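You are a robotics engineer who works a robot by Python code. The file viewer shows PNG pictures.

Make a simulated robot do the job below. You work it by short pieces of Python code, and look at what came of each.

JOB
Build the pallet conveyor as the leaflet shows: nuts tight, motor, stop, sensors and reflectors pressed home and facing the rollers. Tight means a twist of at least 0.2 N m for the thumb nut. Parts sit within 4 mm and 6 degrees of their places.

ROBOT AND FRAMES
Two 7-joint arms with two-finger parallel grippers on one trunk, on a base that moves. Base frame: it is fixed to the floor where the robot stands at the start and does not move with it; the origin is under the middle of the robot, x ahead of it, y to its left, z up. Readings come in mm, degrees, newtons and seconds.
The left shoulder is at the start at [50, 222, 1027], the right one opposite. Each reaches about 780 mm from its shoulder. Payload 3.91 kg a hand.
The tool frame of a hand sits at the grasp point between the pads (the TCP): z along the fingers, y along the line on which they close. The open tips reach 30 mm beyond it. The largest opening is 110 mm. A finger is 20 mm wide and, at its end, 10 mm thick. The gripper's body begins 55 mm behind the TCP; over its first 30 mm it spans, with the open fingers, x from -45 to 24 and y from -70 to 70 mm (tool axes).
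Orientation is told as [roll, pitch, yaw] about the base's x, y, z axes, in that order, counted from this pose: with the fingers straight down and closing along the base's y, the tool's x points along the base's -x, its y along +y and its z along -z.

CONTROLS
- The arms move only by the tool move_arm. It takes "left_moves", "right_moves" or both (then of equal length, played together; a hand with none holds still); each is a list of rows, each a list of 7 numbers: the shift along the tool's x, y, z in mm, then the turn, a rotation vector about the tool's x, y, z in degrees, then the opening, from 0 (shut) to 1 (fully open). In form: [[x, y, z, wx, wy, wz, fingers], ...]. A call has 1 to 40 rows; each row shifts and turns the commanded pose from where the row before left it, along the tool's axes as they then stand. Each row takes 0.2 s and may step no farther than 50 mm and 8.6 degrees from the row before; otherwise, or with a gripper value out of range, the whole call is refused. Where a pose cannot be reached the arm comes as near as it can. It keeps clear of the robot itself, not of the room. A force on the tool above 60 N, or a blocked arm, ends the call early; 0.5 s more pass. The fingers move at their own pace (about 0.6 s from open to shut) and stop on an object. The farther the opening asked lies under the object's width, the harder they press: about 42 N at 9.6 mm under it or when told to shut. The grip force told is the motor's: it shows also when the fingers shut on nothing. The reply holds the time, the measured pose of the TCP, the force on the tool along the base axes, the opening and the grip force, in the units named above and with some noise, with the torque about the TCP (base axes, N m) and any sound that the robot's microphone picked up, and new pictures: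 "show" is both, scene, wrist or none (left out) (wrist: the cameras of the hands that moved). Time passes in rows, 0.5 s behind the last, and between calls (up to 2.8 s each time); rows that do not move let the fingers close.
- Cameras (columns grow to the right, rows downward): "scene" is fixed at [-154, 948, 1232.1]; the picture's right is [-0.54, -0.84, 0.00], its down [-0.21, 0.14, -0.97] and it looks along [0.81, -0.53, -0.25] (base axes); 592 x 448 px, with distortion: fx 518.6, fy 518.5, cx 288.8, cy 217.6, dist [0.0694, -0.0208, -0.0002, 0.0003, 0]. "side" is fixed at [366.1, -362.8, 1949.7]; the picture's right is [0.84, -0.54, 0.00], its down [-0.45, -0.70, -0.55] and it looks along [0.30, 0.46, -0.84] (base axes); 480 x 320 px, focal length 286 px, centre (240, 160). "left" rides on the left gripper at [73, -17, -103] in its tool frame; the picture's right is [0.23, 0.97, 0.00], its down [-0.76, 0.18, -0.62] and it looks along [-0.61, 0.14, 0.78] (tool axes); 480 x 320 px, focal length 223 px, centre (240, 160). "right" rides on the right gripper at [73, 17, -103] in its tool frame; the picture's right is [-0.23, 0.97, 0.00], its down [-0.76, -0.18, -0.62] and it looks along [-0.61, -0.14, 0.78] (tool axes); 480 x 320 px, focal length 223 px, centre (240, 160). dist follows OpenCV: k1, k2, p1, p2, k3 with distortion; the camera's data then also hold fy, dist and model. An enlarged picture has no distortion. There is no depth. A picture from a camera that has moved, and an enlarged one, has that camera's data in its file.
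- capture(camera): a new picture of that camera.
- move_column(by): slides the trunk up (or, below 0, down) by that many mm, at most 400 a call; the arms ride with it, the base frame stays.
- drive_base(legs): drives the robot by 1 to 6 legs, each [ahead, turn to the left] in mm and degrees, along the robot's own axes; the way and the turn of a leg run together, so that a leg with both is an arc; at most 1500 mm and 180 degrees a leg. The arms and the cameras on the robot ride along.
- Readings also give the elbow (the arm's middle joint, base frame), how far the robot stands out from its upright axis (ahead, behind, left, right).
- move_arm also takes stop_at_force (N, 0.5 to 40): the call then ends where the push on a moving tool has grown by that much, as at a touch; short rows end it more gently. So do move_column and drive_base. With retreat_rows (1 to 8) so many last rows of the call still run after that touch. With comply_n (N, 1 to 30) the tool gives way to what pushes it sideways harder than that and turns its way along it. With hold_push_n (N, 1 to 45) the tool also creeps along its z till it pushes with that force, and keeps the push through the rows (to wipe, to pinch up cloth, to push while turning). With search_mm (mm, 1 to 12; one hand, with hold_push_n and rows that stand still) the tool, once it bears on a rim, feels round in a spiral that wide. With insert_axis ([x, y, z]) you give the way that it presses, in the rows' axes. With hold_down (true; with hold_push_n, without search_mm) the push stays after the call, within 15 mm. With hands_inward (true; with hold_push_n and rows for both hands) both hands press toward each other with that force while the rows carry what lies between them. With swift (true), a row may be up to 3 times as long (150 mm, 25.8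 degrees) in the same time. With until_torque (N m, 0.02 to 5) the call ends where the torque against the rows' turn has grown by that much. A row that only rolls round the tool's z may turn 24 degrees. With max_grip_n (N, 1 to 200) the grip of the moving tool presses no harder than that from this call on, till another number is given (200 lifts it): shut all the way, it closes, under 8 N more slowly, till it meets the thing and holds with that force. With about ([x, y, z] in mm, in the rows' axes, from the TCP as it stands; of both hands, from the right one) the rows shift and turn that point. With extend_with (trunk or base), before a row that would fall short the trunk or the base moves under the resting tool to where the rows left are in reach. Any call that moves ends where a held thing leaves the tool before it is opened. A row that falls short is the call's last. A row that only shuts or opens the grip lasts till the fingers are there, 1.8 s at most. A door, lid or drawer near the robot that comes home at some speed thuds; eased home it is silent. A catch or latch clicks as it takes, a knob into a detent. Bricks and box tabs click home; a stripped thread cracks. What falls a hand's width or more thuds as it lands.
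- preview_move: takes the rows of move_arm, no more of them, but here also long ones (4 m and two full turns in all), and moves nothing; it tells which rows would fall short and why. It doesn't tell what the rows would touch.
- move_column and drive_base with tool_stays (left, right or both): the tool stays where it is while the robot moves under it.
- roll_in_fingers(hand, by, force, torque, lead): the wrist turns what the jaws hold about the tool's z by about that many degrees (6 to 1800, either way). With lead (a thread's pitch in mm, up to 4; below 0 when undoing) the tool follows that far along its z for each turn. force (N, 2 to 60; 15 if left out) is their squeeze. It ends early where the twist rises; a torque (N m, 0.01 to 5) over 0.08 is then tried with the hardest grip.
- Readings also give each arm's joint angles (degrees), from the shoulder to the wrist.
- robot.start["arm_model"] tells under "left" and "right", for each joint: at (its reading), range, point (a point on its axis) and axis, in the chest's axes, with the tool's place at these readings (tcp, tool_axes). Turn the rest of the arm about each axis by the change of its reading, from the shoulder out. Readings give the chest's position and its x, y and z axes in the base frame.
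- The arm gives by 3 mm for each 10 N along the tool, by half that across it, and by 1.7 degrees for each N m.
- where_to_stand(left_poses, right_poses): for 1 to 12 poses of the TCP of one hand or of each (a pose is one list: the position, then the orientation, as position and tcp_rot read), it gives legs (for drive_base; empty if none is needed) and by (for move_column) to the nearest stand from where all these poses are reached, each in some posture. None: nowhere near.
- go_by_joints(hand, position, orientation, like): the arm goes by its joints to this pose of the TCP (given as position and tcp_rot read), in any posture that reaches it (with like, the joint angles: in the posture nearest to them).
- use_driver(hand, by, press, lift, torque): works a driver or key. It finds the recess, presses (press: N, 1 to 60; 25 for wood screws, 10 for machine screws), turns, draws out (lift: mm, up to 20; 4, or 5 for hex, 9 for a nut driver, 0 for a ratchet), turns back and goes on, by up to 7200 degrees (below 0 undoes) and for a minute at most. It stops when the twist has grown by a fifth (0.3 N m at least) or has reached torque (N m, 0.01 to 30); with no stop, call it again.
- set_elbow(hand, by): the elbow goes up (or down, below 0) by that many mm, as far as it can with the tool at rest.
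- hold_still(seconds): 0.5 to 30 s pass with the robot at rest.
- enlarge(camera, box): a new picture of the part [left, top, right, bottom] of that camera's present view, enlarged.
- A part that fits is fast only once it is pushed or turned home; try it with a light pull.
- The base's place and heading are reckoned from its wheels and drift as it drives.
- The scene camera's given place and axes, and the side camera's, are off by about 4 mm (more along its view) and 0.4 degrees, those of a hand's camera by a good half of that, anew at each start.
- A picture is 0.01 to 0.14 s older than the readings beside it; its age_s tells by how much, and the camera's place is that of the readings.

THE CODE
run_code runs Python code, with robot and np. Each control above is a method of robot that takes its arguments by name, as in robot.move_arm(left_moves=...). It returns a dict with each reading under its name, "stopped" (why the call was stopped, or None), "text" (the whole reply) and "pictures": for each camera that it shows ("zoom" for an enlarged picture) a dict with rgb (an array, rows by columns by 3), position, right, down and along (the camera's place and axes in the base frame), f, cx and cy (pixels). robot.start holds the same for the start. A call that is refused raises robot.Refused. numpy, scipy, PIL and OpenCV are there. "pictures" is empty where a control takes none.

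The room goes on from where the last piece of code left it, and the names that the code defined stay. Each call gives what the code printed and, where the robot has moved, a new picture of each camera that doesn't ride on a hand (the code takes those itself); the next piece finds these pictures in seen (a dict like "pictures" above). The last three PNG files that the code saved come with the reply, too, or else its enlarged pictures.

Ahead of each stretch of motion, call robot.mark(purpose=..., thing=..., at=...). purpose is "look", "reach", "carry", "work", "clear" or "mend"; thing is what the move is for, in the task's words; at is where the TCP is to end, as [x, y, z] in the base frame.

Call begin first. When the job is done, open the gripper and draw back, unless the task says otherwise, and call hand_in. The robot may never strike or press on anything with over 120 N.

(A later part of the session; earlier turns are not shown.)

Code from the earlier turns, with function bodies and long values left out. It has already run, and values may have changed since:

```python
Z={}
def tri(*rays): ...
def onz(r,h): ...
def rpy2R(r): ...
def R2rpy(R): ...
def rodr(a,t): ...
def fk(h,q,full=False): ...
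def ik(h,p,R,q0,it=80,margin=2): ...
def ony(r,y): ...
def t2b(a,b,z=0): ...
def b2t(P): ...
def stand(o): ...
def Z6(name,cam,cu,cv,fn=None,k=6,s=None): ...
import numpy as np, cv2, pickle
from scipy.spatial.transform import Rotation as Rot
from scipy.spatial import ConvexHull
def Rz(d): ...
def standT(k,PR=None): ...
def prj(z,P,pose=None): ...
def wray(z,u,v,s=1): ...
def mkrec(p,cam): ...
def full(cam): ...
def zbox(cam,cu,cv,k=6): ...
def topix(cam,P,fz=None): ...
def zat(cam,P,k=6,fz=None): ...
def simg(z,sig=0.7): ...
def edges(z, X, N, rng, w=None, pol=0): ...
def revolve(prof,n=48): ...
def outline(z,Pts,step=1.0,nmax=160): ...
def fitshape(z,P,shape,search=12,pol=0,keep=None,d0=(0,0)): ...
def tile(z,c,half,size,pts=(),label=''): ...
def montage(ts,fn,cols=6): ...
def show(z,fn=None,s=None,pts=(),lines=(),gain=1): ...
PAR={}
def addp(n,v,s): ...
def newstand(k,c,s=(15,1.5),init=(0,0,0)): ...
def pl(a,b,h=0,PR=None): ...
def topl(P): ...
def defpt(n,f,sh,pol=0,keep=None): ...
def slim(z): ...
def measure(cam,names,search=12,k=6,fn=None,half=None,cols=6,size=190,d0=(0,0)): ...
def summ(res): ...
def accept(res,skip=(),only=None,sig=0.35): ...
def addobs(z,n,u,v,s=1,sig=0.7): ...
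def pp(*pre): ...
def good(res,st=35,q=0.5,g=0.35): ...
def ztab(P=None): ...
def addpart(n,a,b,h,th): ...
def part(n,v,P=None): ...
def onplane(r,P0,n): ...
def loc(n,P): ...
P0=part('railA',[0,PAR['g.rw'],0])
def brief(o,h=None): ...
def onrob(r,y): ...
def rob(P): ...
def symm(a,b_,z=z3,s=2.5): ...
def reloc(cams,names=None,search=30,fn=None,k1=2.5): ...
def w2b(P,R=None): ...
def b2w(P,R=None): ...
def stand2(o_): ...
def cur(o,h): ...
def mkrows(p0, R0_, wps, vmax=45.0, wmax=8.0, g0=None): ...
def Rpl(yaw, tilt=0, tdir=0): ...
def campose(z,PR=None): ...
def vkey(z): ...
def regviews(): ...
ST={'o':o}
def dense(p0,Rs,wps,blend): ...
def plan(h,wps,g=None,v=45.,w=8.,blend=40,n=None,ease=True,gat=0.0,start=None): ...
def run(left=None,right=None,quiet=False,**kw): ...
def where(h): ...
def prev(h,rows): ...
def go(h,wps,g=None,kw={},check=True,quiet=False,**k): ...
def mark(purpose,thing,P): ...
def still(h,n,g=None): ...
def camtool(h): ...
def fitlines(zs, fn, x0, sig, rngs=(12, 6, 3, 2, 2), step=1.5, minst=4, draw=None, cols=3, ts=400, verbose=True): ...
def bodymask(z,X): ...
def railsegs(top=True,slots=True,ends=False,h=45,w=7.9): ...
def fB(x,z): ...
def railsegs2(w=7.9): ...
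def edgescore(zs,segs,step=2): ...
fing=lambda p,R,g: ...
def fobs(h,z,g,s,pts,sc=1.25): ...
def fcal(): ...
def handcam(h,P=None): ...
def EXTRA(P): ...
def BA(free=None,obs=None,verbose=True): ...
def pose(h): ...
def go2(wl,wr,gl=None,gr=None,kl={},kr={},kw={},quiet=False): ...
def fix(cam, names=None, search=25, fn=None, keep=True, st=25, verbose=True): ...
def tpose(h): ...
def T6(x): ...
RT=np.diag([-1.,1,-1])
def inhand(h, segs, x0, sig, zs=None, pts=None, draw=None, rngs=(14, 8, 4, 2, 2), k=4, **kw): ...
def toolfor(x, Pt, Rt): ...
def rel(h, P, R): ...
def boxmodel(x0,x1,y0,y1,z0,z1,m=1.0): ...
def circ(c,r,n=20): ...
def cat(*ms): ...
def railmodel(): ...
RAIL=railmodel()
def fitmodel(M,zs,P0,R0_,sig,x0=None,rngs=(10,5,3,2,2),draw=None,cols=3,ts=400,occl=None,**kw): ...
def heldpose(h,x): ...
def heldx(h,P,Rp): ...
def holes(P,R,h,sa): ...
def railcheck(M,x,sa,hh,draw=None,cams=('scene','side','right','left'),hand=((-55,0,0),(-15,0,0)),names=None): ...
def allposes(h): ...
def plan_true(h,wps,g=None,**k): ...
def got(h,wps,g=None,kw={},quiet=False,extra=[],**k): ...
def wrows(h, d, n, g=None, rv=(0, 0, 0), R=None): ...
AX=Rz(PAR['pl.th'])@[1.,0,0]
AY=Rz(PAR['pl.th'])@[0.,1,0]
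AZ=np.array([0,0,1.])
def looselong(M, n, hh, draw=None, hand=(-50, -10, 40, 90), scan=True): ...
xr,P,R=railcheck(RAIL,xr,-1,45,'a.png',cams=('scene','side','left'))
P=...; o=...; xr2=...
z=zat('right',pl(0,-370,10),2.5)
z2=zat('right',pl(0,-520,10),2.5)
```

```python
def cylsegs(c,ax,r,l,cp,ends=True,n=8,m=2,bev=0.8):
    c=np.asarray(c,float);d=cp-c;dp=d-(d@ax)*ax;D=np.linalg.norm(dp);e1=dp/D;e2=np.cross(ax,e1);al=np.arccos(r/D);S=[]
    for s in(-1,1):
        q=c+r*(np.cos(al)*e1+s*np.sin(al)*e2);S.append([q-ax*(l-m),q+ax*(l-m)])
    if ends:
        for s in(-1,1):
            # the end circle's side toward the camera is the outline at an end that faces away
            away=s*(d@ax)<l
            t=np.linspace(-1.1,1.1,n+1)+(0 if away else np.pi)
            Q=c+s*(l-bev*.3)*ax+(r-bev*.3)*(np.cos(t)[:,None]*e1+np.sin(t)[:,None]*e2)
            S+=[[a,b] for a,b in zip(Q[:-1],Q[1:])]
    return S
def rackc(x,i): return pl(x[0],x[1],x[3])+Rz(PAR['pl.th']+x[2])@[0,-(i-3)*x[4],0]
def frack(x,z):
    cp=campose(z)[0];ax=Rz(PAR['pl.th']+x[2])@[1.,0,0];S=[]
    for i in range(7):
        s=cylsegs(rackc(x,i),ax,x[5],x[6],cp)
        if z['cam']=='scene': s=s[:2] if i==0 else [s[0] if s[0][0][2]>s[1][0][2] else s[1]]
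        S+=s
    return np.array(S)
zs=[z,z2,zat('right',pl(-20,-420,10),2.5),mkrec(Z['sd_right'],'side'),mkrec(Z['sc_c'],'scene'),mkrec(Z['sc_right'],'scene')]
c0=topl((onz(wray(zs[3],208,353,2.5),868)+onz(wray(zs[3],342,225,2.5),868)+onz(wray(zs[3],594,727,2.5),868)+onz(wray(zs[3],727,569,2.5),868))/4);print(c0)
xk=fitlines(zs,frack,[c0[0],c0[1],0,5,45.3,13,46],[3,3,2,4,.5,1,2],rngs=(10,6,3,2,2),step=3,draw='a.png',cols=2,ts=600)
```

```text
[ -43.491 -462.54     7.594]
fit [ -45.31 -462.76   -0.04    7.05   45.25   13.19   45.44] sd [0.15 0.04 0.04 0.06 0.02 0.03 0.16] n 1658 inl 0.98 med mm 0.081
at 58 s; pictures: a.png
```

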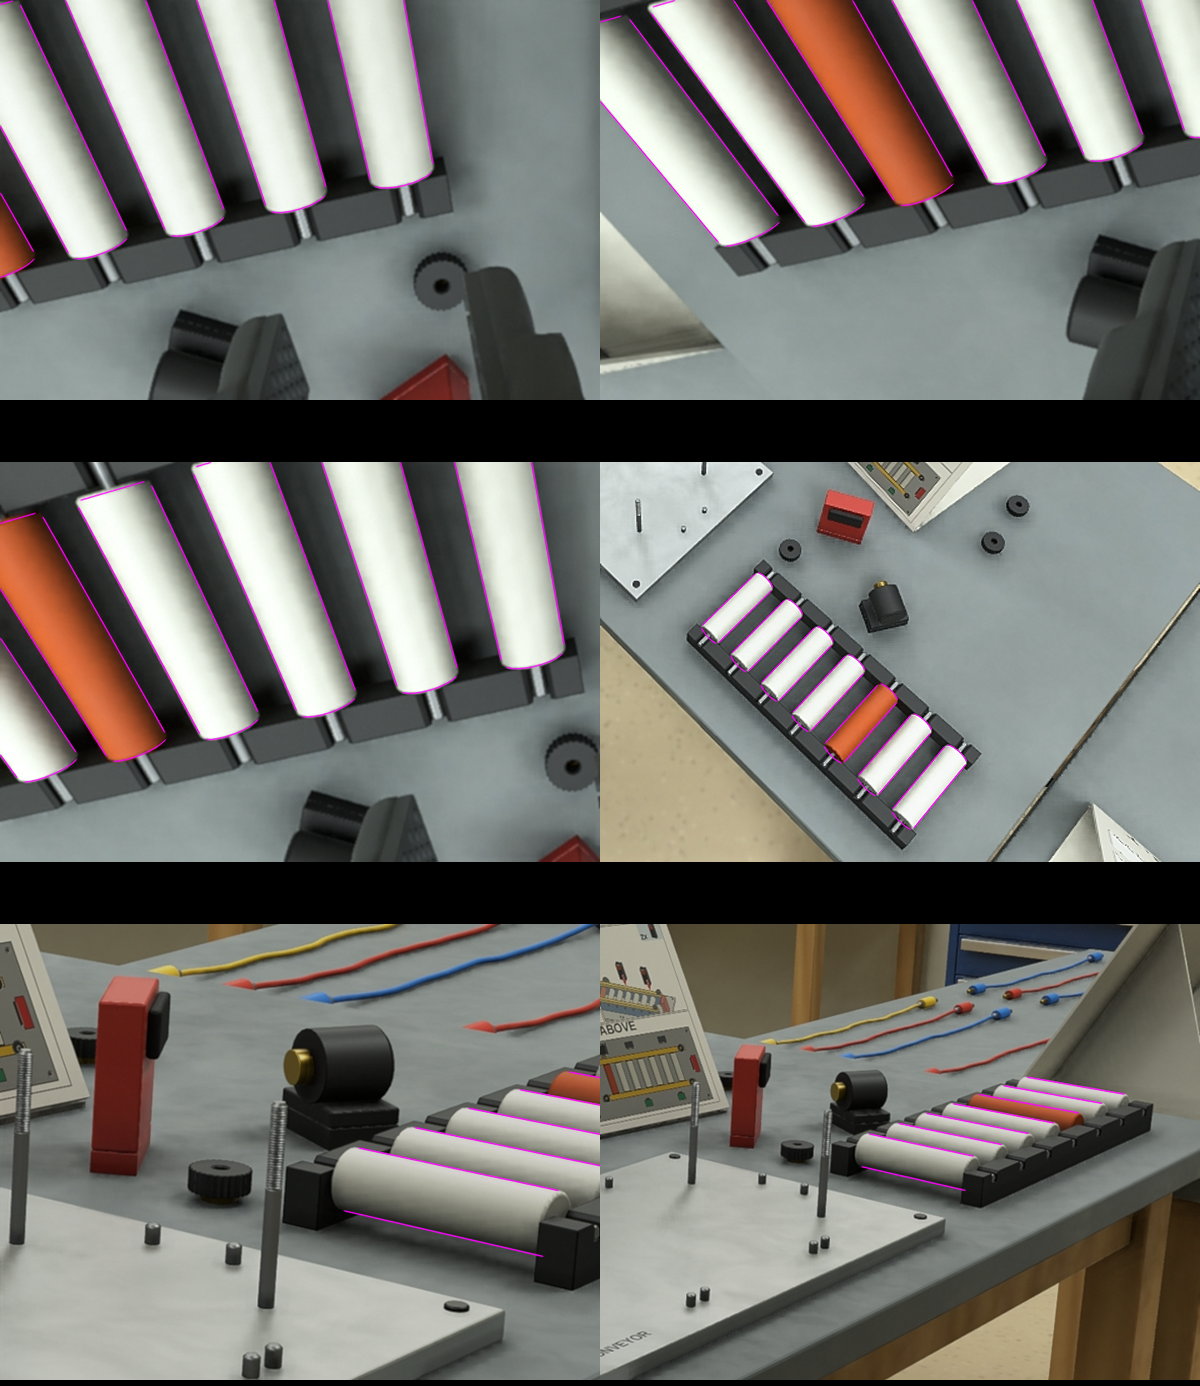

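```python
xk[0]=-45.8
p,R=pose('left');Pr=rackc(xk,4)+[0,0,22]
mark('clear','near side rail',p+[0,0,85])
o=run(left=still('left',1,0.32),quiet=True)
mark('reach','orange roller',Pr)
RB=rpy2R([0,0,PAR['barB.th']])
o=go2([(p+[0,0,90],None),(part('barB',[0,0,115]),RB)],[(pl(-35,-420,170),Rpl(-90)),(Pr+[0,0,50],Rpl(180))],gr=0.32,kl=dict(v=[35,45],blend=35),kr=dict(w=8.4))
def frol(P0,ax0):
    e2=np.cross(AZ,ax0)
    def fn(x,z):
        ax=ax0+np.radians(x[3])*e2+np.radians(x[4])*AZ;ax=ax/np.linalg.norm(ax)
        return np.array(cylsegs(P0+x[0]*ax0+x[1]*e2+x[2]*AZ,ax,x[5],x[6],campose(z)[0]))
    return fn
P0=rackc(xk,4)
zs=[zat('right',P0+a*AX+[0,0,10],3) for a in(40,-35)]
x=fitlines(zs,frol(P0,AX),[0,0,0,0,0,13,46],[4,4,3,1,.3,.3,1],rngs=(20,10,5,2,2),draw='a.png',cols=2,ts=600)
show(full('right'),'b.png')
```

```text
Traceback (most recent call last):
  File "code50", line 8, in <module>
    o=go2([(p+[0,0,90],None),(part('barB',[0,0,115]),RB)],[(pl(-35,-420,170),Rpl(-90)),(Pr+[0,0,50],Rpl(180))],gr=0.32,kl=dict(v=[35,45],blend=35),kr=dict(w=8.4))
  File "code35", line 6, in go2
    if 'would fall short' in t: raise RuntimeError(t)
                                ^^^^^^^^^^^^^^^^^^^^^
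RuntimeError: right hand would fall short: row 2, 3, 4, 5, 7 (row 2: joint 1, 6 at its end (1 is at the shoulder); short by 6.0 mm and 5.0 degrees; another posture of the arm reaches the last pose; with extend_with the robot looks for a place from which the rows are in reach)
at 59 s; pictures: scene, side
```

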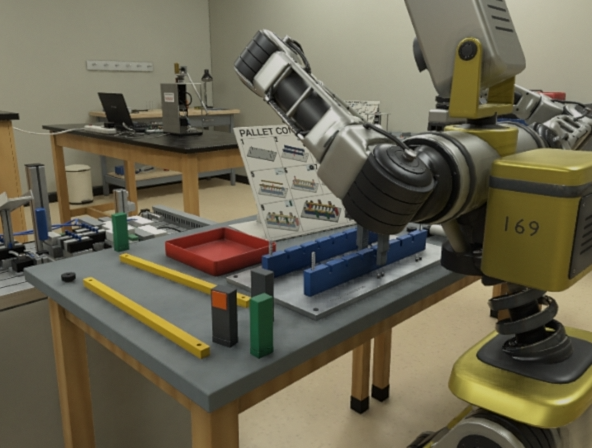

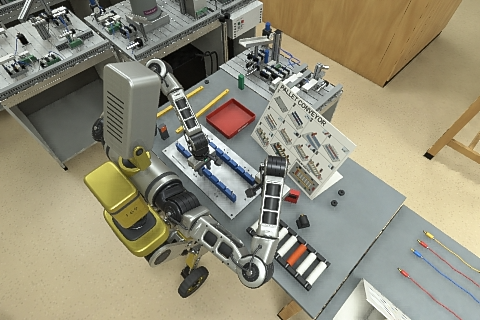

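```python
for mid in [(-35,-420,120),(-30,-400,100),(-20,-420,110),(0,-420,130)]:
    rows=plan('right',[(pl(*mid),Rpl(-90)),(Pr+[0,0,50],Rpl(180))],0.32,w=8.4);print(mid,len(rows),prev('right',rows))
print(ST['o']['right_joint angles'],ST['o']['right_elbow'])
```

```text
PREVIEW: right hand would fall short: row 2, 3 (row 2: joint 1, 6 at its end (1 is at the shoulder); short by 5.0 mm and 3.0 degrees; another posture of the arm reaches the last pose; with extend_with the robot looks for a place from which the rows are in reach)
(-35, -420, 120) 23 False
(-30, -400, 100) 23 True
PREVIEW: right hand would fall short: row 3 (row 3: joint 1, 6 at its end (1 is at the shoulder); short by 12.0 mm and 8.0 degrees; another posture of the arm reaches the last pose; with extend_with the robot looks for a place from which the rows are in reach)
(-20, -420, 110) 23 False
(0, -420, 130) 23 True
[149.7, 87.0, -118.4, 119.4, -71.1, 115.5, -143.9] [494.6, -226.2, 1120.1]
at 59 s; pictures: scene, side
```

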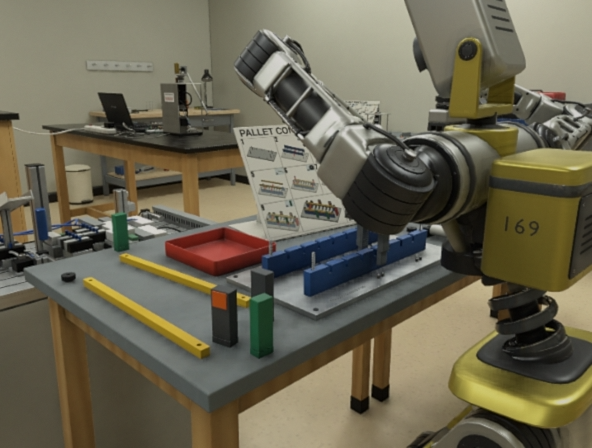

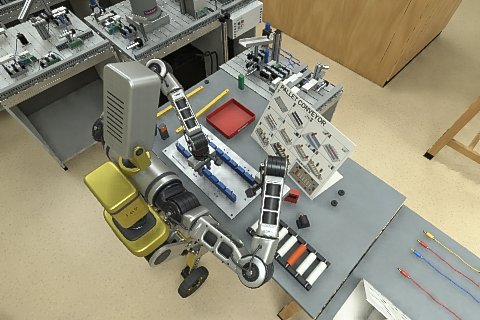

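```python
def longrows(h,wps,g=0.3,start=None):
    p,R=start or pose(h);rows=[]
    for P1,R1 in wps:
        R1=R if R1 is None else R1
        rows.append([float(x) for x in np.r_[R.T@(P1-p),Rot.from_matrix(R.T@R1).as_rotvec(degrees=True),g]]);p,R=np.array(P1),R1
    return rows
SLOT=[0.6+45.25*(3-k) for k in range(7)]
def trip(i,k):
    A=rackc(xk,i)+[0,0,22];B=pl(0.3,SLOT[k],54.5)
    return [(A+[0,0,50],None),(A,None),(A+[0,0,100],None),(B+[0,0,70],None),(B,None),(B+[0,0,70],None),(A*0+rackc(xk,0)+[0,0,120],None)]
w=[(pl(0,-420,130),Rpl(-90)),(Pr+[0,0,50],Rpl(180))]+trip(4,0)+trip(6,1)+trip(0,6)+trip(1,5)
print(robot.preview_move(right_moves=longrows('right',w[:16]))['text'])
print(robot.preview_move(right_moves=longrows('right',w[:2]+w[16:]))['text'])
```

```text
right hand would fall short: row 6, 7, 8, 9, 13, 14, 15, 16 (row 6: the arm would meet the other arm; short by 229.0 mm and 0.0 degrees; another posture of the arm reaches the last pose; with extend_with the robot looks for a place from which the rows are in reach)
every row is in reach
at 59 s; pictures: scene, side
```

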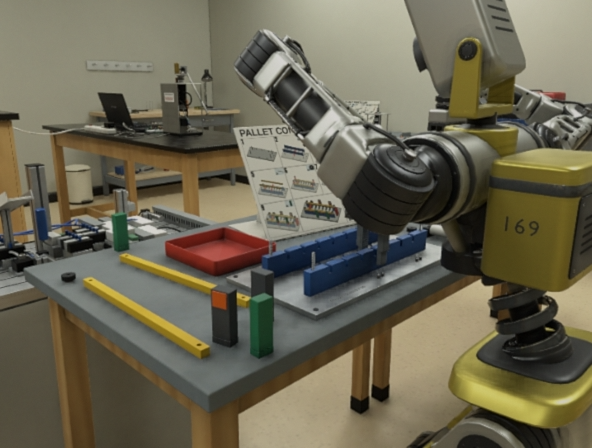

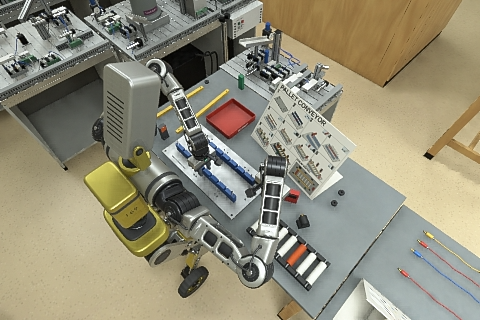

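```python
p,R=pose('left')
mark('reach','orange roller',Pr)
o=go2([(p+[0,0,90],None),(part('barB',[0,0,115]),RB)],[(pl(0,-420,130),Rpl(-90)),(Pr+[0,0,50],Rpl(180))],gr=0.32,kl=dict(v=[35,45],blend=35),kr=dict(w=8.4))
def frol(P0,ax0):
    e2=np.cross(AZ,ax0)
    def fn(x,z):
        ax=ax0+np.radians(x[3])*e2+np.radians(x[4])*AZ;ax=ax/np.linalg.norm(ax)
        return np.array(cylsegs(P0+x[0]*ax0+x[1]*e2+x[2]*AZ,ax,x[5],x[6],campose(z)[0]))
    return fn
P0=rackc(xk,4)
zs=[zat('right',P0+a*AX+[0,0,10],3) for a in(40,-35)]
x=fitlines(zs,frol(P0,AX),[0,0,0,0,0,13,46],[4,4,3,1,.3,.3,1],rngs=(20,10,5,2,2),draw='a.png',cols=2,ts=600)
show(full('right'),'b.png')
```

```text
t=64.6 stop=None
 left p=[766.2, 602.4, 962.0] r=[-0.2, 0.2, 16.4] F=[-0.6, 0.0, 0.2] T=[0.0, 0.05, -0.02] gap=35.3 gf=0.1
    q=[108.3, 41.8, -108.3, 83.9, -75.5, 85.7, -135.8] elbow=[500.6, 718.5, 1167.5]
 right p=[690.2, -230.8, 938.9] r=[-0.2, -0.3, -169.0] F=[0.3, 0.8, -0.3] T=[0.0, 0.03, -0.02] gap=36.0 gf=0.0
    q=[121.0, 107.4, -106.5, 100.3, -96.5, 104.8, -5.9] elbow=[411.4, -237.4, 1057.1]
 base=[318.4, 267.1, 11.6] chest=[314.8, 267.1, 1100.2]
 >> left joints allow a turn about the tool's z of: [30.0, -320.0]
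 >> right joints allow a turn about the tool's z of: [180.0, -160.0]
 >> stops so far: 1
   plate coords left [190.19 294.64 100.65] rpy [-0.24  0.13  5.37]
   plate coords right [ -44.29 -508.32   78.15] rpy [ -0.11  -0.34 179.74]
fit [-0.45  3.89 -1.23 -0.17 -0.01 13.15 44.82] sd [0.87 0.26 1.99 0.1  0.29 0.15 0.53] n 158 inl 0.94 med mm 0.020
at 65 s; pictures: scene, side, a.png, b.png
```

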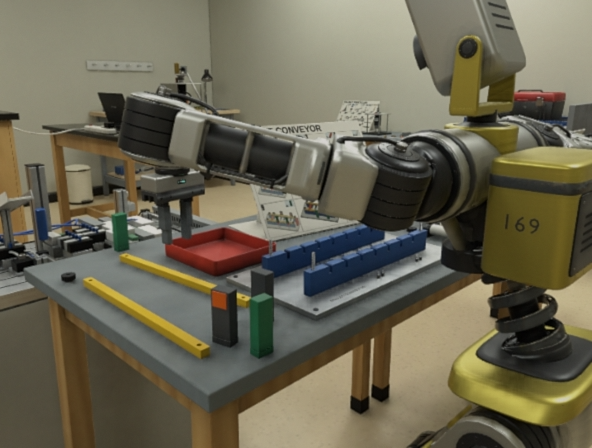

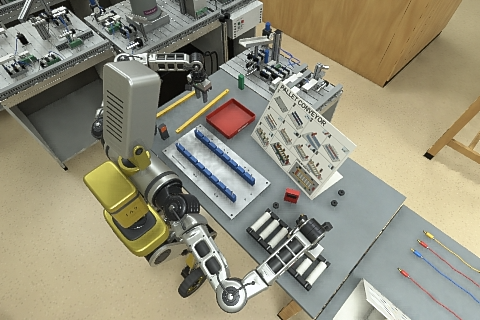

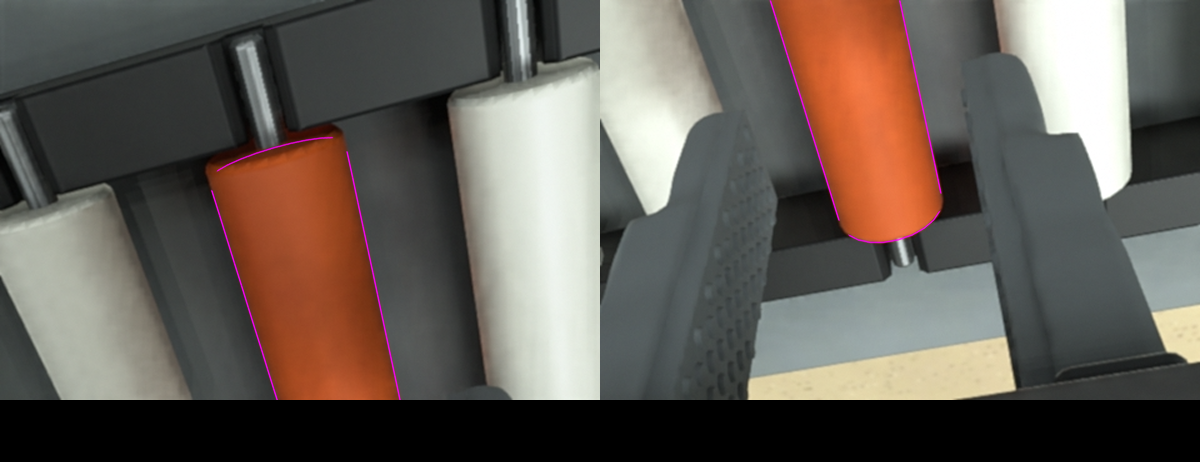

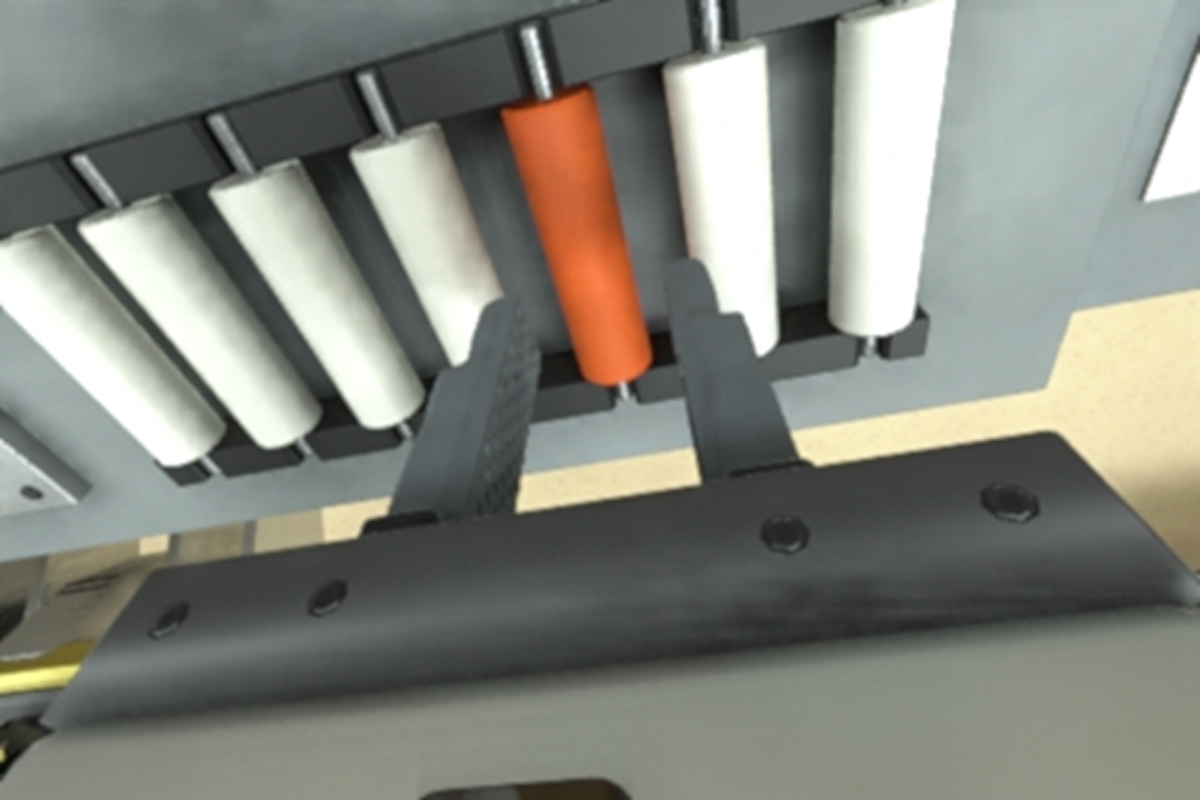

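```python
def revx(prof,n=72):
    a=np.arange(n)*2*np.pi/n
    return np.vstack([np.stack([np.full(n,h),r*np.cos(a),r*np.sin(a)],1) for r,h in prof])
def hullidx(z,Pw):
    q=prj(z,Pw);h=ConvexHull(q).vertices;return np.stack([h,np.roll(h,-1)],1)
def rolpts(r,l,bv): return revx([(r-bv,-l),(r-.3*bv,-l+.3*bv),(r,-l+bv),(r,l-bv),(r-.3*bv,l-.3*bv),(r-bv,l)])
def axlepts(ra,la,l,s): return revx([(ra,s*(l+3)),(ra,s*(la-.6)),(ra-.6,s*la)],36)
def rolfn(getpose,dims,nroll=1,faraxle=False):
    cache={}
    def fn(x,z):
        r,l,bv,ra,la=dims(x);out=[];cp=campose(z)[0] if id(z) not in cache else None;first=id(z) not in cache
        if first:cache[id(z)]={}
        C=cache[id(z)]
        for i in range(nroll):
            P,R=getpose(x,i)
            if first:
                c=R.T@(cp-P);s=np.sign(c[0]);B=rolpts(r,l,bv);I=hullidx(z,B@R.T+P);m=B[I].mean(1)
                I=I[~((m[:,0]*s>l-2*bv))]
                A=axlepts(ra,la,l,s);J=hullidx(z,A@R.T+P);m=A[J].mean(1);J=J[m[:,0]*s>l+4]
                C[i]=(I,J,s)
            I,J,s=C[i];out+=[(rolpts(r,l,bv)@R.T+P)[I],(axlepts(ra,la,l,s)@R.T+P)[J]]
        return np.vstack(out)
    return fn
gp=lambda x,i:(rackc(x,i+2),Rz(PAR['pl.th']+x[2]))
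zs=[zat('right',P0+a*AX+b*AY+[0,0,5],3) for a,b in((50,-25),(-35,-25),(45,60),(-35,70))]
xa=fitlines(zs,rolfn(gp,lambda x:x[5:10],5),[xk[0],xk[1]+3.7,0,7,45.25,13.1,46,1.2,2.5,63],[3,3,1,3,.01,.1,1,.3,.3,2],rngs=(10,5,3,2,2),step=1,draw='a.png',cols=2,ts=600)
zo=[z,z2]
```

```text
fit [ -44.5  -459.1    -0.17    7.34   45.25   13.11   45.51    1.14    1.92   61.61] sd [0.87 0.02 0.02 0.06 0.01 0.01 0.86 0.27 0.05 0.87] n 1348 inl 0.94 med mm 0.054
at 65 s; pictures: a.png
```

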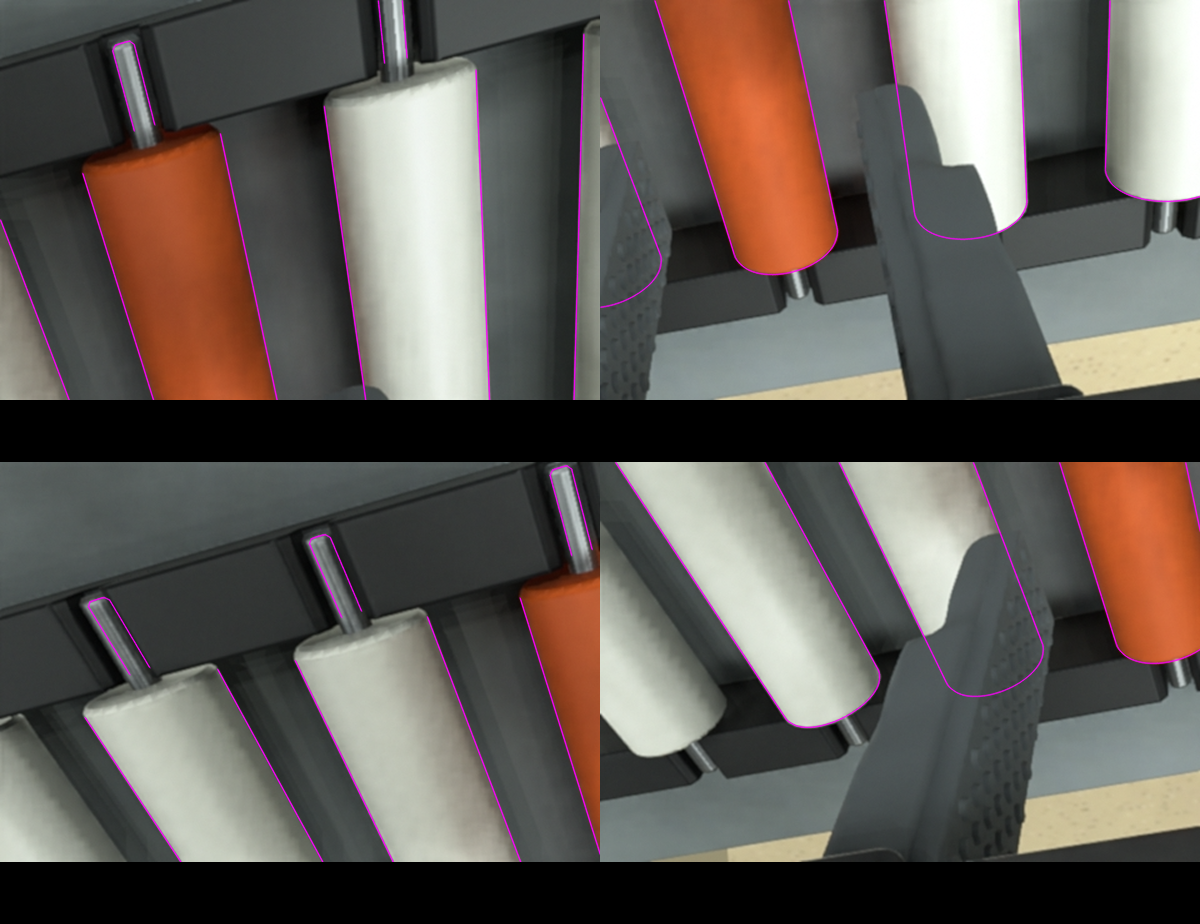

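```python
xa[0]=-45.0
def pickroller(i,name,Pg=None):
    Pg=rackc(xa,i)+[0,0,22] if Pg is None else Pg
    rows=plan('right',[(Pg,Rpl(180-.15))],v=25)
    o=run(right=rows+still('right',1,0.0),quiet=True)
    print('grip',o['right_finger_gap'],o['right_ft_force'],o['stopped']);assert 23<o['right_finger_gap']<27.5
def carryroller(k,name,off=(0,0,0)):
    p,R=pose('right');B=pl(0.3+off[0],SLOT[k]+off[1],54.5+off[2])
    mark('carry',name,B)
    top=pl(0,0,128)[2]
    return go('right',[(np.r_[p[:2],top],None),(np.r_[B[:2],top],Rpl(180)),(B+[0,0,30],None)],v=[35,48,25],blend=[50,25])
mark('reach','orange roller',rackc(xa,4)+[0,0,22])
pickroller(4,'orange roller');o=carryroller(0,'orange roller')
show(full('right'),'a.png')
```

```text
grip 24.6 [-0.6, 0.2, -0.7] None
t=70.2 stop=None
 right p=[609.7, 411.5, 944.2] r=[0.0, 0.3, -169.0] F=[0.0, -0.3, -0.7] T=[-0.03, 0.04, 0.03] gap=24.6 gf=42.1
    q=[104.5, 0.6, -95.7, 100.7, -76.9, 82.1, 99.0] elbow=[688.3, 134.1, 1170.3]
 base=[318.4, 267.1, 11.6] chest=[315.2, 267.3, 1097.1]
 >> right joints allow a turn about the tool's z of: [110.0, -270.0]
 >> stops so far: 1
   plate coords right [  0.81 136.34  83.95] rpy [ -0.02   0.2  179.86]
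at 70 s; pictures: scene, side, a.png
```

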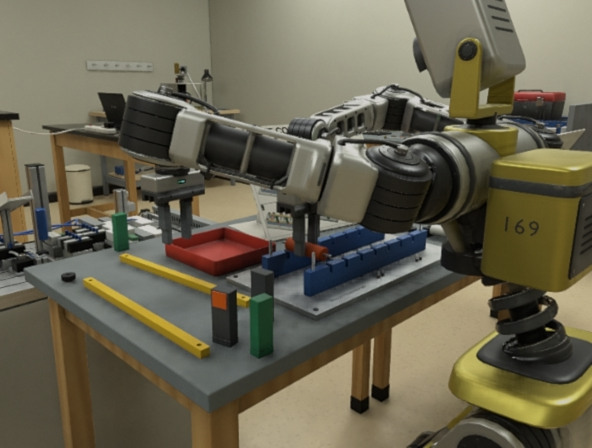

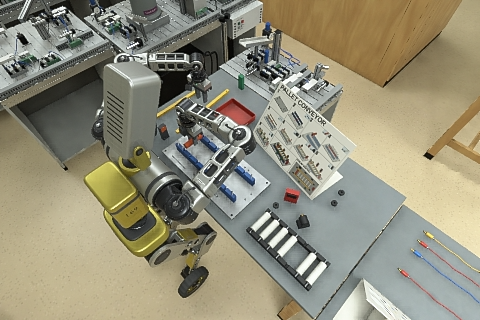

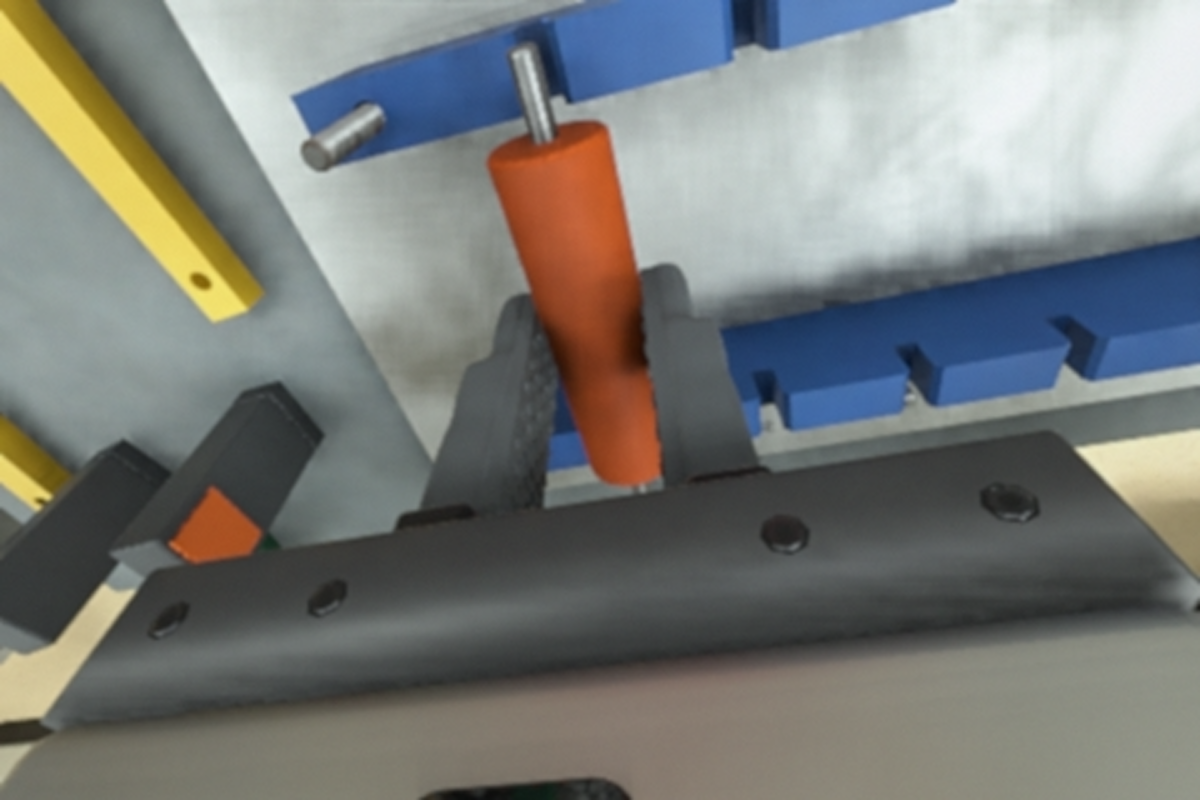

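```python
_bm=bodymask
def bodymask(z,X):
    m=_bm(z,X)
    if 'mask' in z:
        H,W=z['mask'].shape;m=m|z['mask'][np.clip(X[:,1].astype(int),0,H-1),np.clip(X[:,0].astype(int),0,W-1)]
    return m
def setmask(z,hulls,grow=4):
    M=np.zeros(z['rgb'].shape[:2],np.uint8)
    for Hh in hulls:
        q=prj(z,Hh);q=q[ConvexHull(q).vertices];cv2.fillConvexPoly(M,np.round(np.clip(q,-2e4,2e4)).astype(np.int32),1)
    z['mask']=cv2.dilate(M,np.ones((2*grow+1,2*grow+1),np.uint8))>0;return z
def boxpts(x0,x1,y0,y1,z0,z1): return np.array([[x,y,z] for x in(x0,x1) for y in(y0,y1) for z in(z0,z1)],float)
def fingerhulls(h):
    p,R=tpose(h);g=ST['o'][h+'_finger_gap']/2
    return [b@R.T+p for s in(-1,1) for b in(boxpts(-10,10,s*g,s*(g+11),-5,30),boxpts(-11,11,s*g,s*(g+17),-55,5))]
def xform(M,P,R): return M[0]@R.T+P,M[1]@R.T
RAILS=cat(xform(RAIL,np.array([55.75,0.6,45]),Rz(90)),xform(RAIL,np.array([-55.05,0.5,45]),Rz(90)))
def subdiv(M,L=12):
    S=[];N=[]
    for (A,B),n in zip(*M):
        k=int(np.ceil(np.linalg.norm(B-A)/L));t=np.linspace(0,1,k+1)
        for a,b in zip(t[:-1],t[1:]):S.append([A+(B-A)*a,A+(B-A)*b]);N.append(n)
    return np.array(S),np.array(N)
def shiftscan(zs,M,P0,R0_,rx=(5,5,3),step=1.0,center=(0,0,0)):
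    S,N=M;pts=[]
    for z in zs:
        ps=campose(z);c=R0_.T@(ps[0]-P0);d=c-S.mean(1);d/=np.linalg.norm(d,axis=1)[:,None];v=(np.einsum('nij,nj->ni',N,d)>0.02).any(1)
        Sv,_=subdiv((S[v],N[v]),5);Sw=Sv@R0_.T+P0;Pm=Sw.mean(1);X=prj(z,Pm,ps);H,W=z['rgb'].shape[:2]
        ok=(X[:,0]>4)&(X[:,0]<W-4)&(X[:,1]>4)&(X[:,1]<H-4)&(((Pm-ps[0])@ps[1])[:,2]>10)
        if z['cam'] in('left','right'):ok&=~bodymask(z,X)
        if ok.sum()==0:continue
        T_=prj(z,Sw[ok,1],ps)-prj(z,Sw[ok,0],ps);T_/=np.linalg.norm(T_,axis=1)[:,None]+1e-9;Nn=np.stack([T_[:,1],-T_[:,0]],1)
        mm=np.median(((Pm[ok]-ps[0])@ps[1])[:,2])/z['f'];g=simg(z,round(max(1,0.4*step/mm),1));gy,gx=np.gradient(g,axis=(0,1));pts.append((z,ps,Pm[ok],Nn,gx,gy))
    G=np.array([[a,b,c] for a in np.arange(-rx[0],rx[0]+.01,step) for b in np.arange(-rx[1],rx[1]+.01,step) for c in np.arange(-rx[2],rx[2]+.01,step)])+center
    sc=np.zeros(len(G))
    for z,ps,Pm,Nn,gx,gy in pts:
        X=prj(z,Pm[None]+(G@R0_.T)[:,None],ps);U=np.clip(X[...,0].astype(int),0,gx.shape[1]-1);V=np.clip(X[...,1].astype(int),0,gx.shape[0]-1)
        sc+=np.sqrt(np.linalg.norm(gx[V,U]*Nn[None,:,0,None]+gy[V,U]*Nn[None,:,1,None],axis=-1)).sum(1)
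    return G[sc.argmax()]
ROLD=[13.1,45.8,1.2,2.5,62.5]
def rollerlook(k,draw=None,free=False):
    h='right';p,R=tpose(h);Rp=Rz(PAR['pl.th']);c=p+R@[0,0,22]
    hulls=fingerhulls(h)+[boxpts(-48,48,-15,15,7,37)@R.T+p,boxpts(-66,66,-4,4,18,26)@R.T+p]
    zs=[setmask(zat(h,pl(a,SLOT[k]+b,40),2.5),hulls) for a,b in((55,-30),(55,45),(-50,-75),(-50,75))]
    g=shiftscan(zs,RAILS,pl(0,0,0),Rp)
    Pp,Rpp=fitmodel(RAILS,zs,pl(0,0,0),Rp,[4,4,3,.3,.3,.5],x0=np.r_[g,0,0,0],rngs=(5,3,2,2),draw=draw and draw[0],cols=2,ts=600,step=2)
    Rr0=R@RT
    zr=[setmask(zat(h,p+R@np.array(q),4),fingerhulls(h),3) for q in((50.,0,20),(20.,0,15),(-30.,0,12))]
    def gp(x,i): t,Rr=T6([x[0],x[1],x[2],0,x[3],x[4]]);return c+Rr0@t,Rr0@Rr
    cache={}
    def fn(x,z):
        P,Rr=gp(x,0);r,l,bv,ra,la=x[5:10];B=rolpts(r,l,bv)@Rr.T+P;A=axlepts(ra,la,l,-1)@Rr.T+P
        if id(z) not in cache:
            I=hullidx(z,B);m=rolpts(r,l,bv)[I].mean(1);I=I[~((m[:,0]<-l+3)&(np.abs(m[:,1]-2)<5.5))]
            J=hullidx(z,A);J=J[axlepts(ra,la,l,-1)[J].mean(1)[:,0]<-l-4];cache[id(z)]=I,J
        I,J=cache[id(z)];return np.vstack([B[I],A[J]])
    sg=[.05,1,.3,.3,1] if free else [1e-3]*5
    x=fitlines(zr,fn,[0,0,0,0,0]+ROLD,[3,1,2,1,.5]+sg,rngs=(20,10,5,3,2),step=1,draw=draw and draw[1],cols=2,ts=600)
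    P,Rr=gp(x,0);rel_=Rpp.T@(P-Pp);ax=Rpp.T@Rr[:,0];ax*=np.sign(ax[0])
    print(' roller in rail frame',np.round(rel_,2),'yaw %.2f pitch %.2f'%(np.degrees(ax[1]),np.degrees(ax[2])),' apparent plate offset',np.round(topl(Pp),2))
    return rel_,ax,x,topl(Pp)
rl,ax,x,ap=rollerlook(0,('a.png','b.png'),free=True)
```

```text
fit [ 1.3  -0.21  0.79 -0.15 -0.05  0.14] sd [0.09 0.08 0.15 0.1  0.07 0.03] n 391 inl 0.92 med mm 0.055
fit [ 0.42 -0.19 -0.37  0.03  0.05 13.1  46.04  1.24  1.93 61.94] sd [0.4  0.09 0.51 0.53 0.13 0.05 0.32 0.23 0.06 0.39] n 197 inl 0.90 med mm 0.015
 roller in rail frame [ -0.47 136.58  61.15] yaw -0.22 pitch 0.18  apparent plate offset [ 1.3  -0.21  0.79]
at 70 s; pictures: a.png, b.png
```

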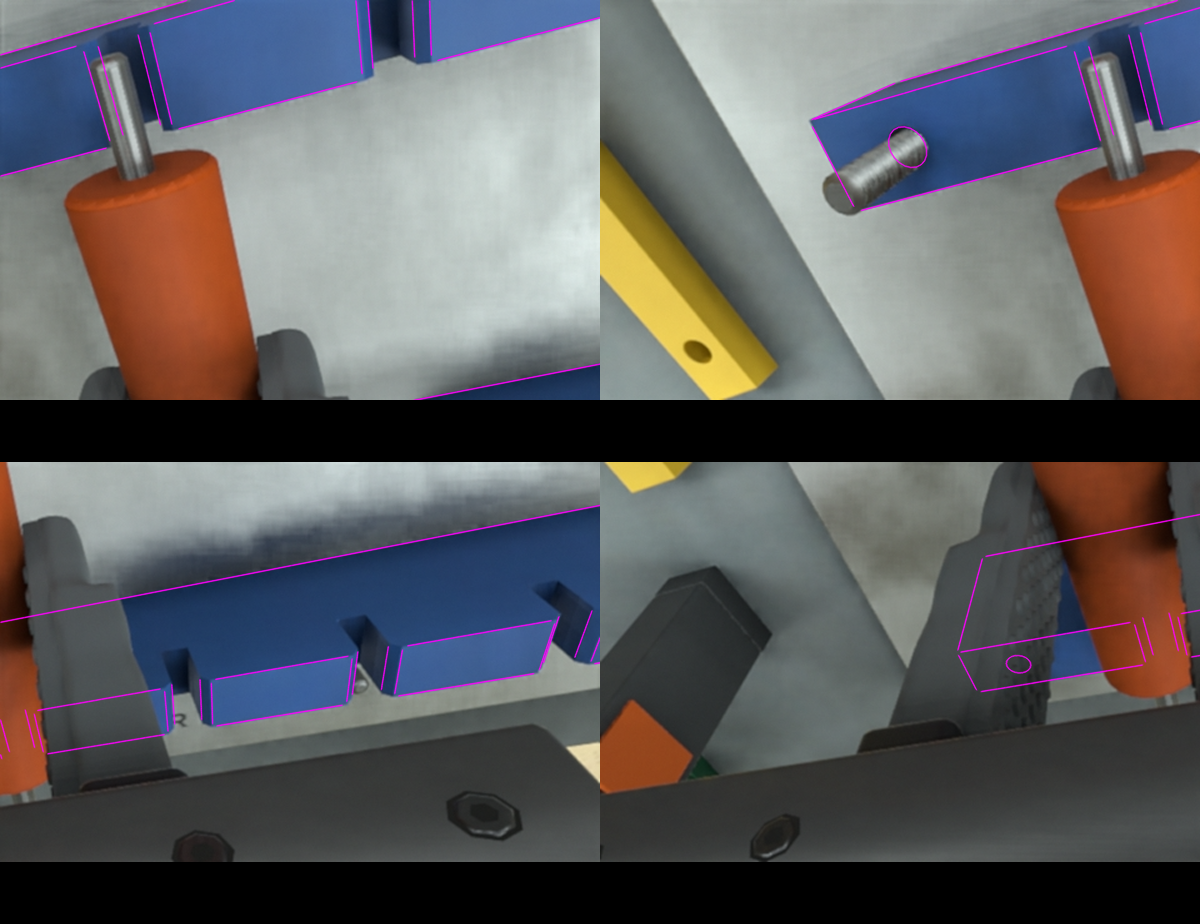

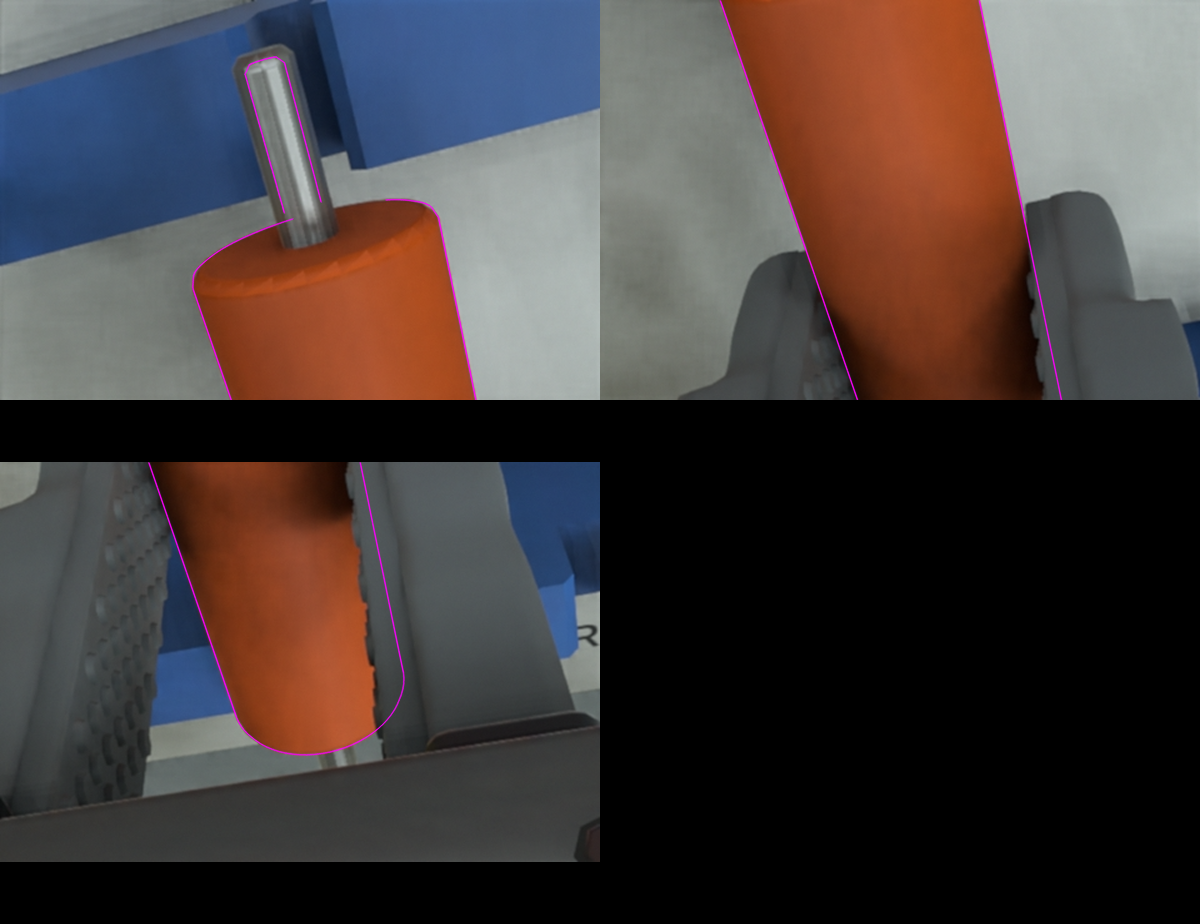

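```python
ROLD=[13.08,46.0,1.2,1.93,61.94]
def seatroller(k,rl):
    d=(0.35-rl[0])*AX+(SLOT[k]-rl[1])*AY;dz=rl[2]-33.0
    o=run(right=wrows('right',d-4*AZ,1)+wrows('right',-(dz-4-4)*AZ,4)+wrows('right',-5*AZ,2),stop_at_force=7,quiet=True)
    print(' seat',o['stopped'],o['right_ft_force'],o['right_torque']);return o
o=seatroller(0,rl);rl,ax,x,ap=rollerlook(0,('a.png','b.png'));allposes('right')
```

```text
seat None [0.3, 0.9, -1.2] [0.05, 0.0, 0.01]
fit [ 1.44 -0.2  -0.36  0.08 -0.15  0.05] sd [0.16 0.12 0.26 0.12 0.07 0.05] n 247 inl 0.94 med mm 0.057
fit [ 0.39 -0.2  -0.12  0.01 -0.01 13.08 46.    1.2   1.93 61.94] sd [0.05 0.04 0.14 0.2  0.06 0.   0.   0.   0.   0.  ] n 173 inl 0.90 med mm 0.021
 roller in rail frame [  0.73 135.92  34.01] yaw -0.15 pitch 0.21  apparent plate offset [ 1.44 -0.2  -0.36]
tcp  [  0.77 135.32  56.59] [  0.     0.3  179.99]
cam  [  2.22 135.46  55.96] [ -0.04   0.35 179.91]
true [  2.22 135.46  55.96] [ -0.04   0.35 179.91]
at 72 s; pictures: scene, side, a.png, b.png
```

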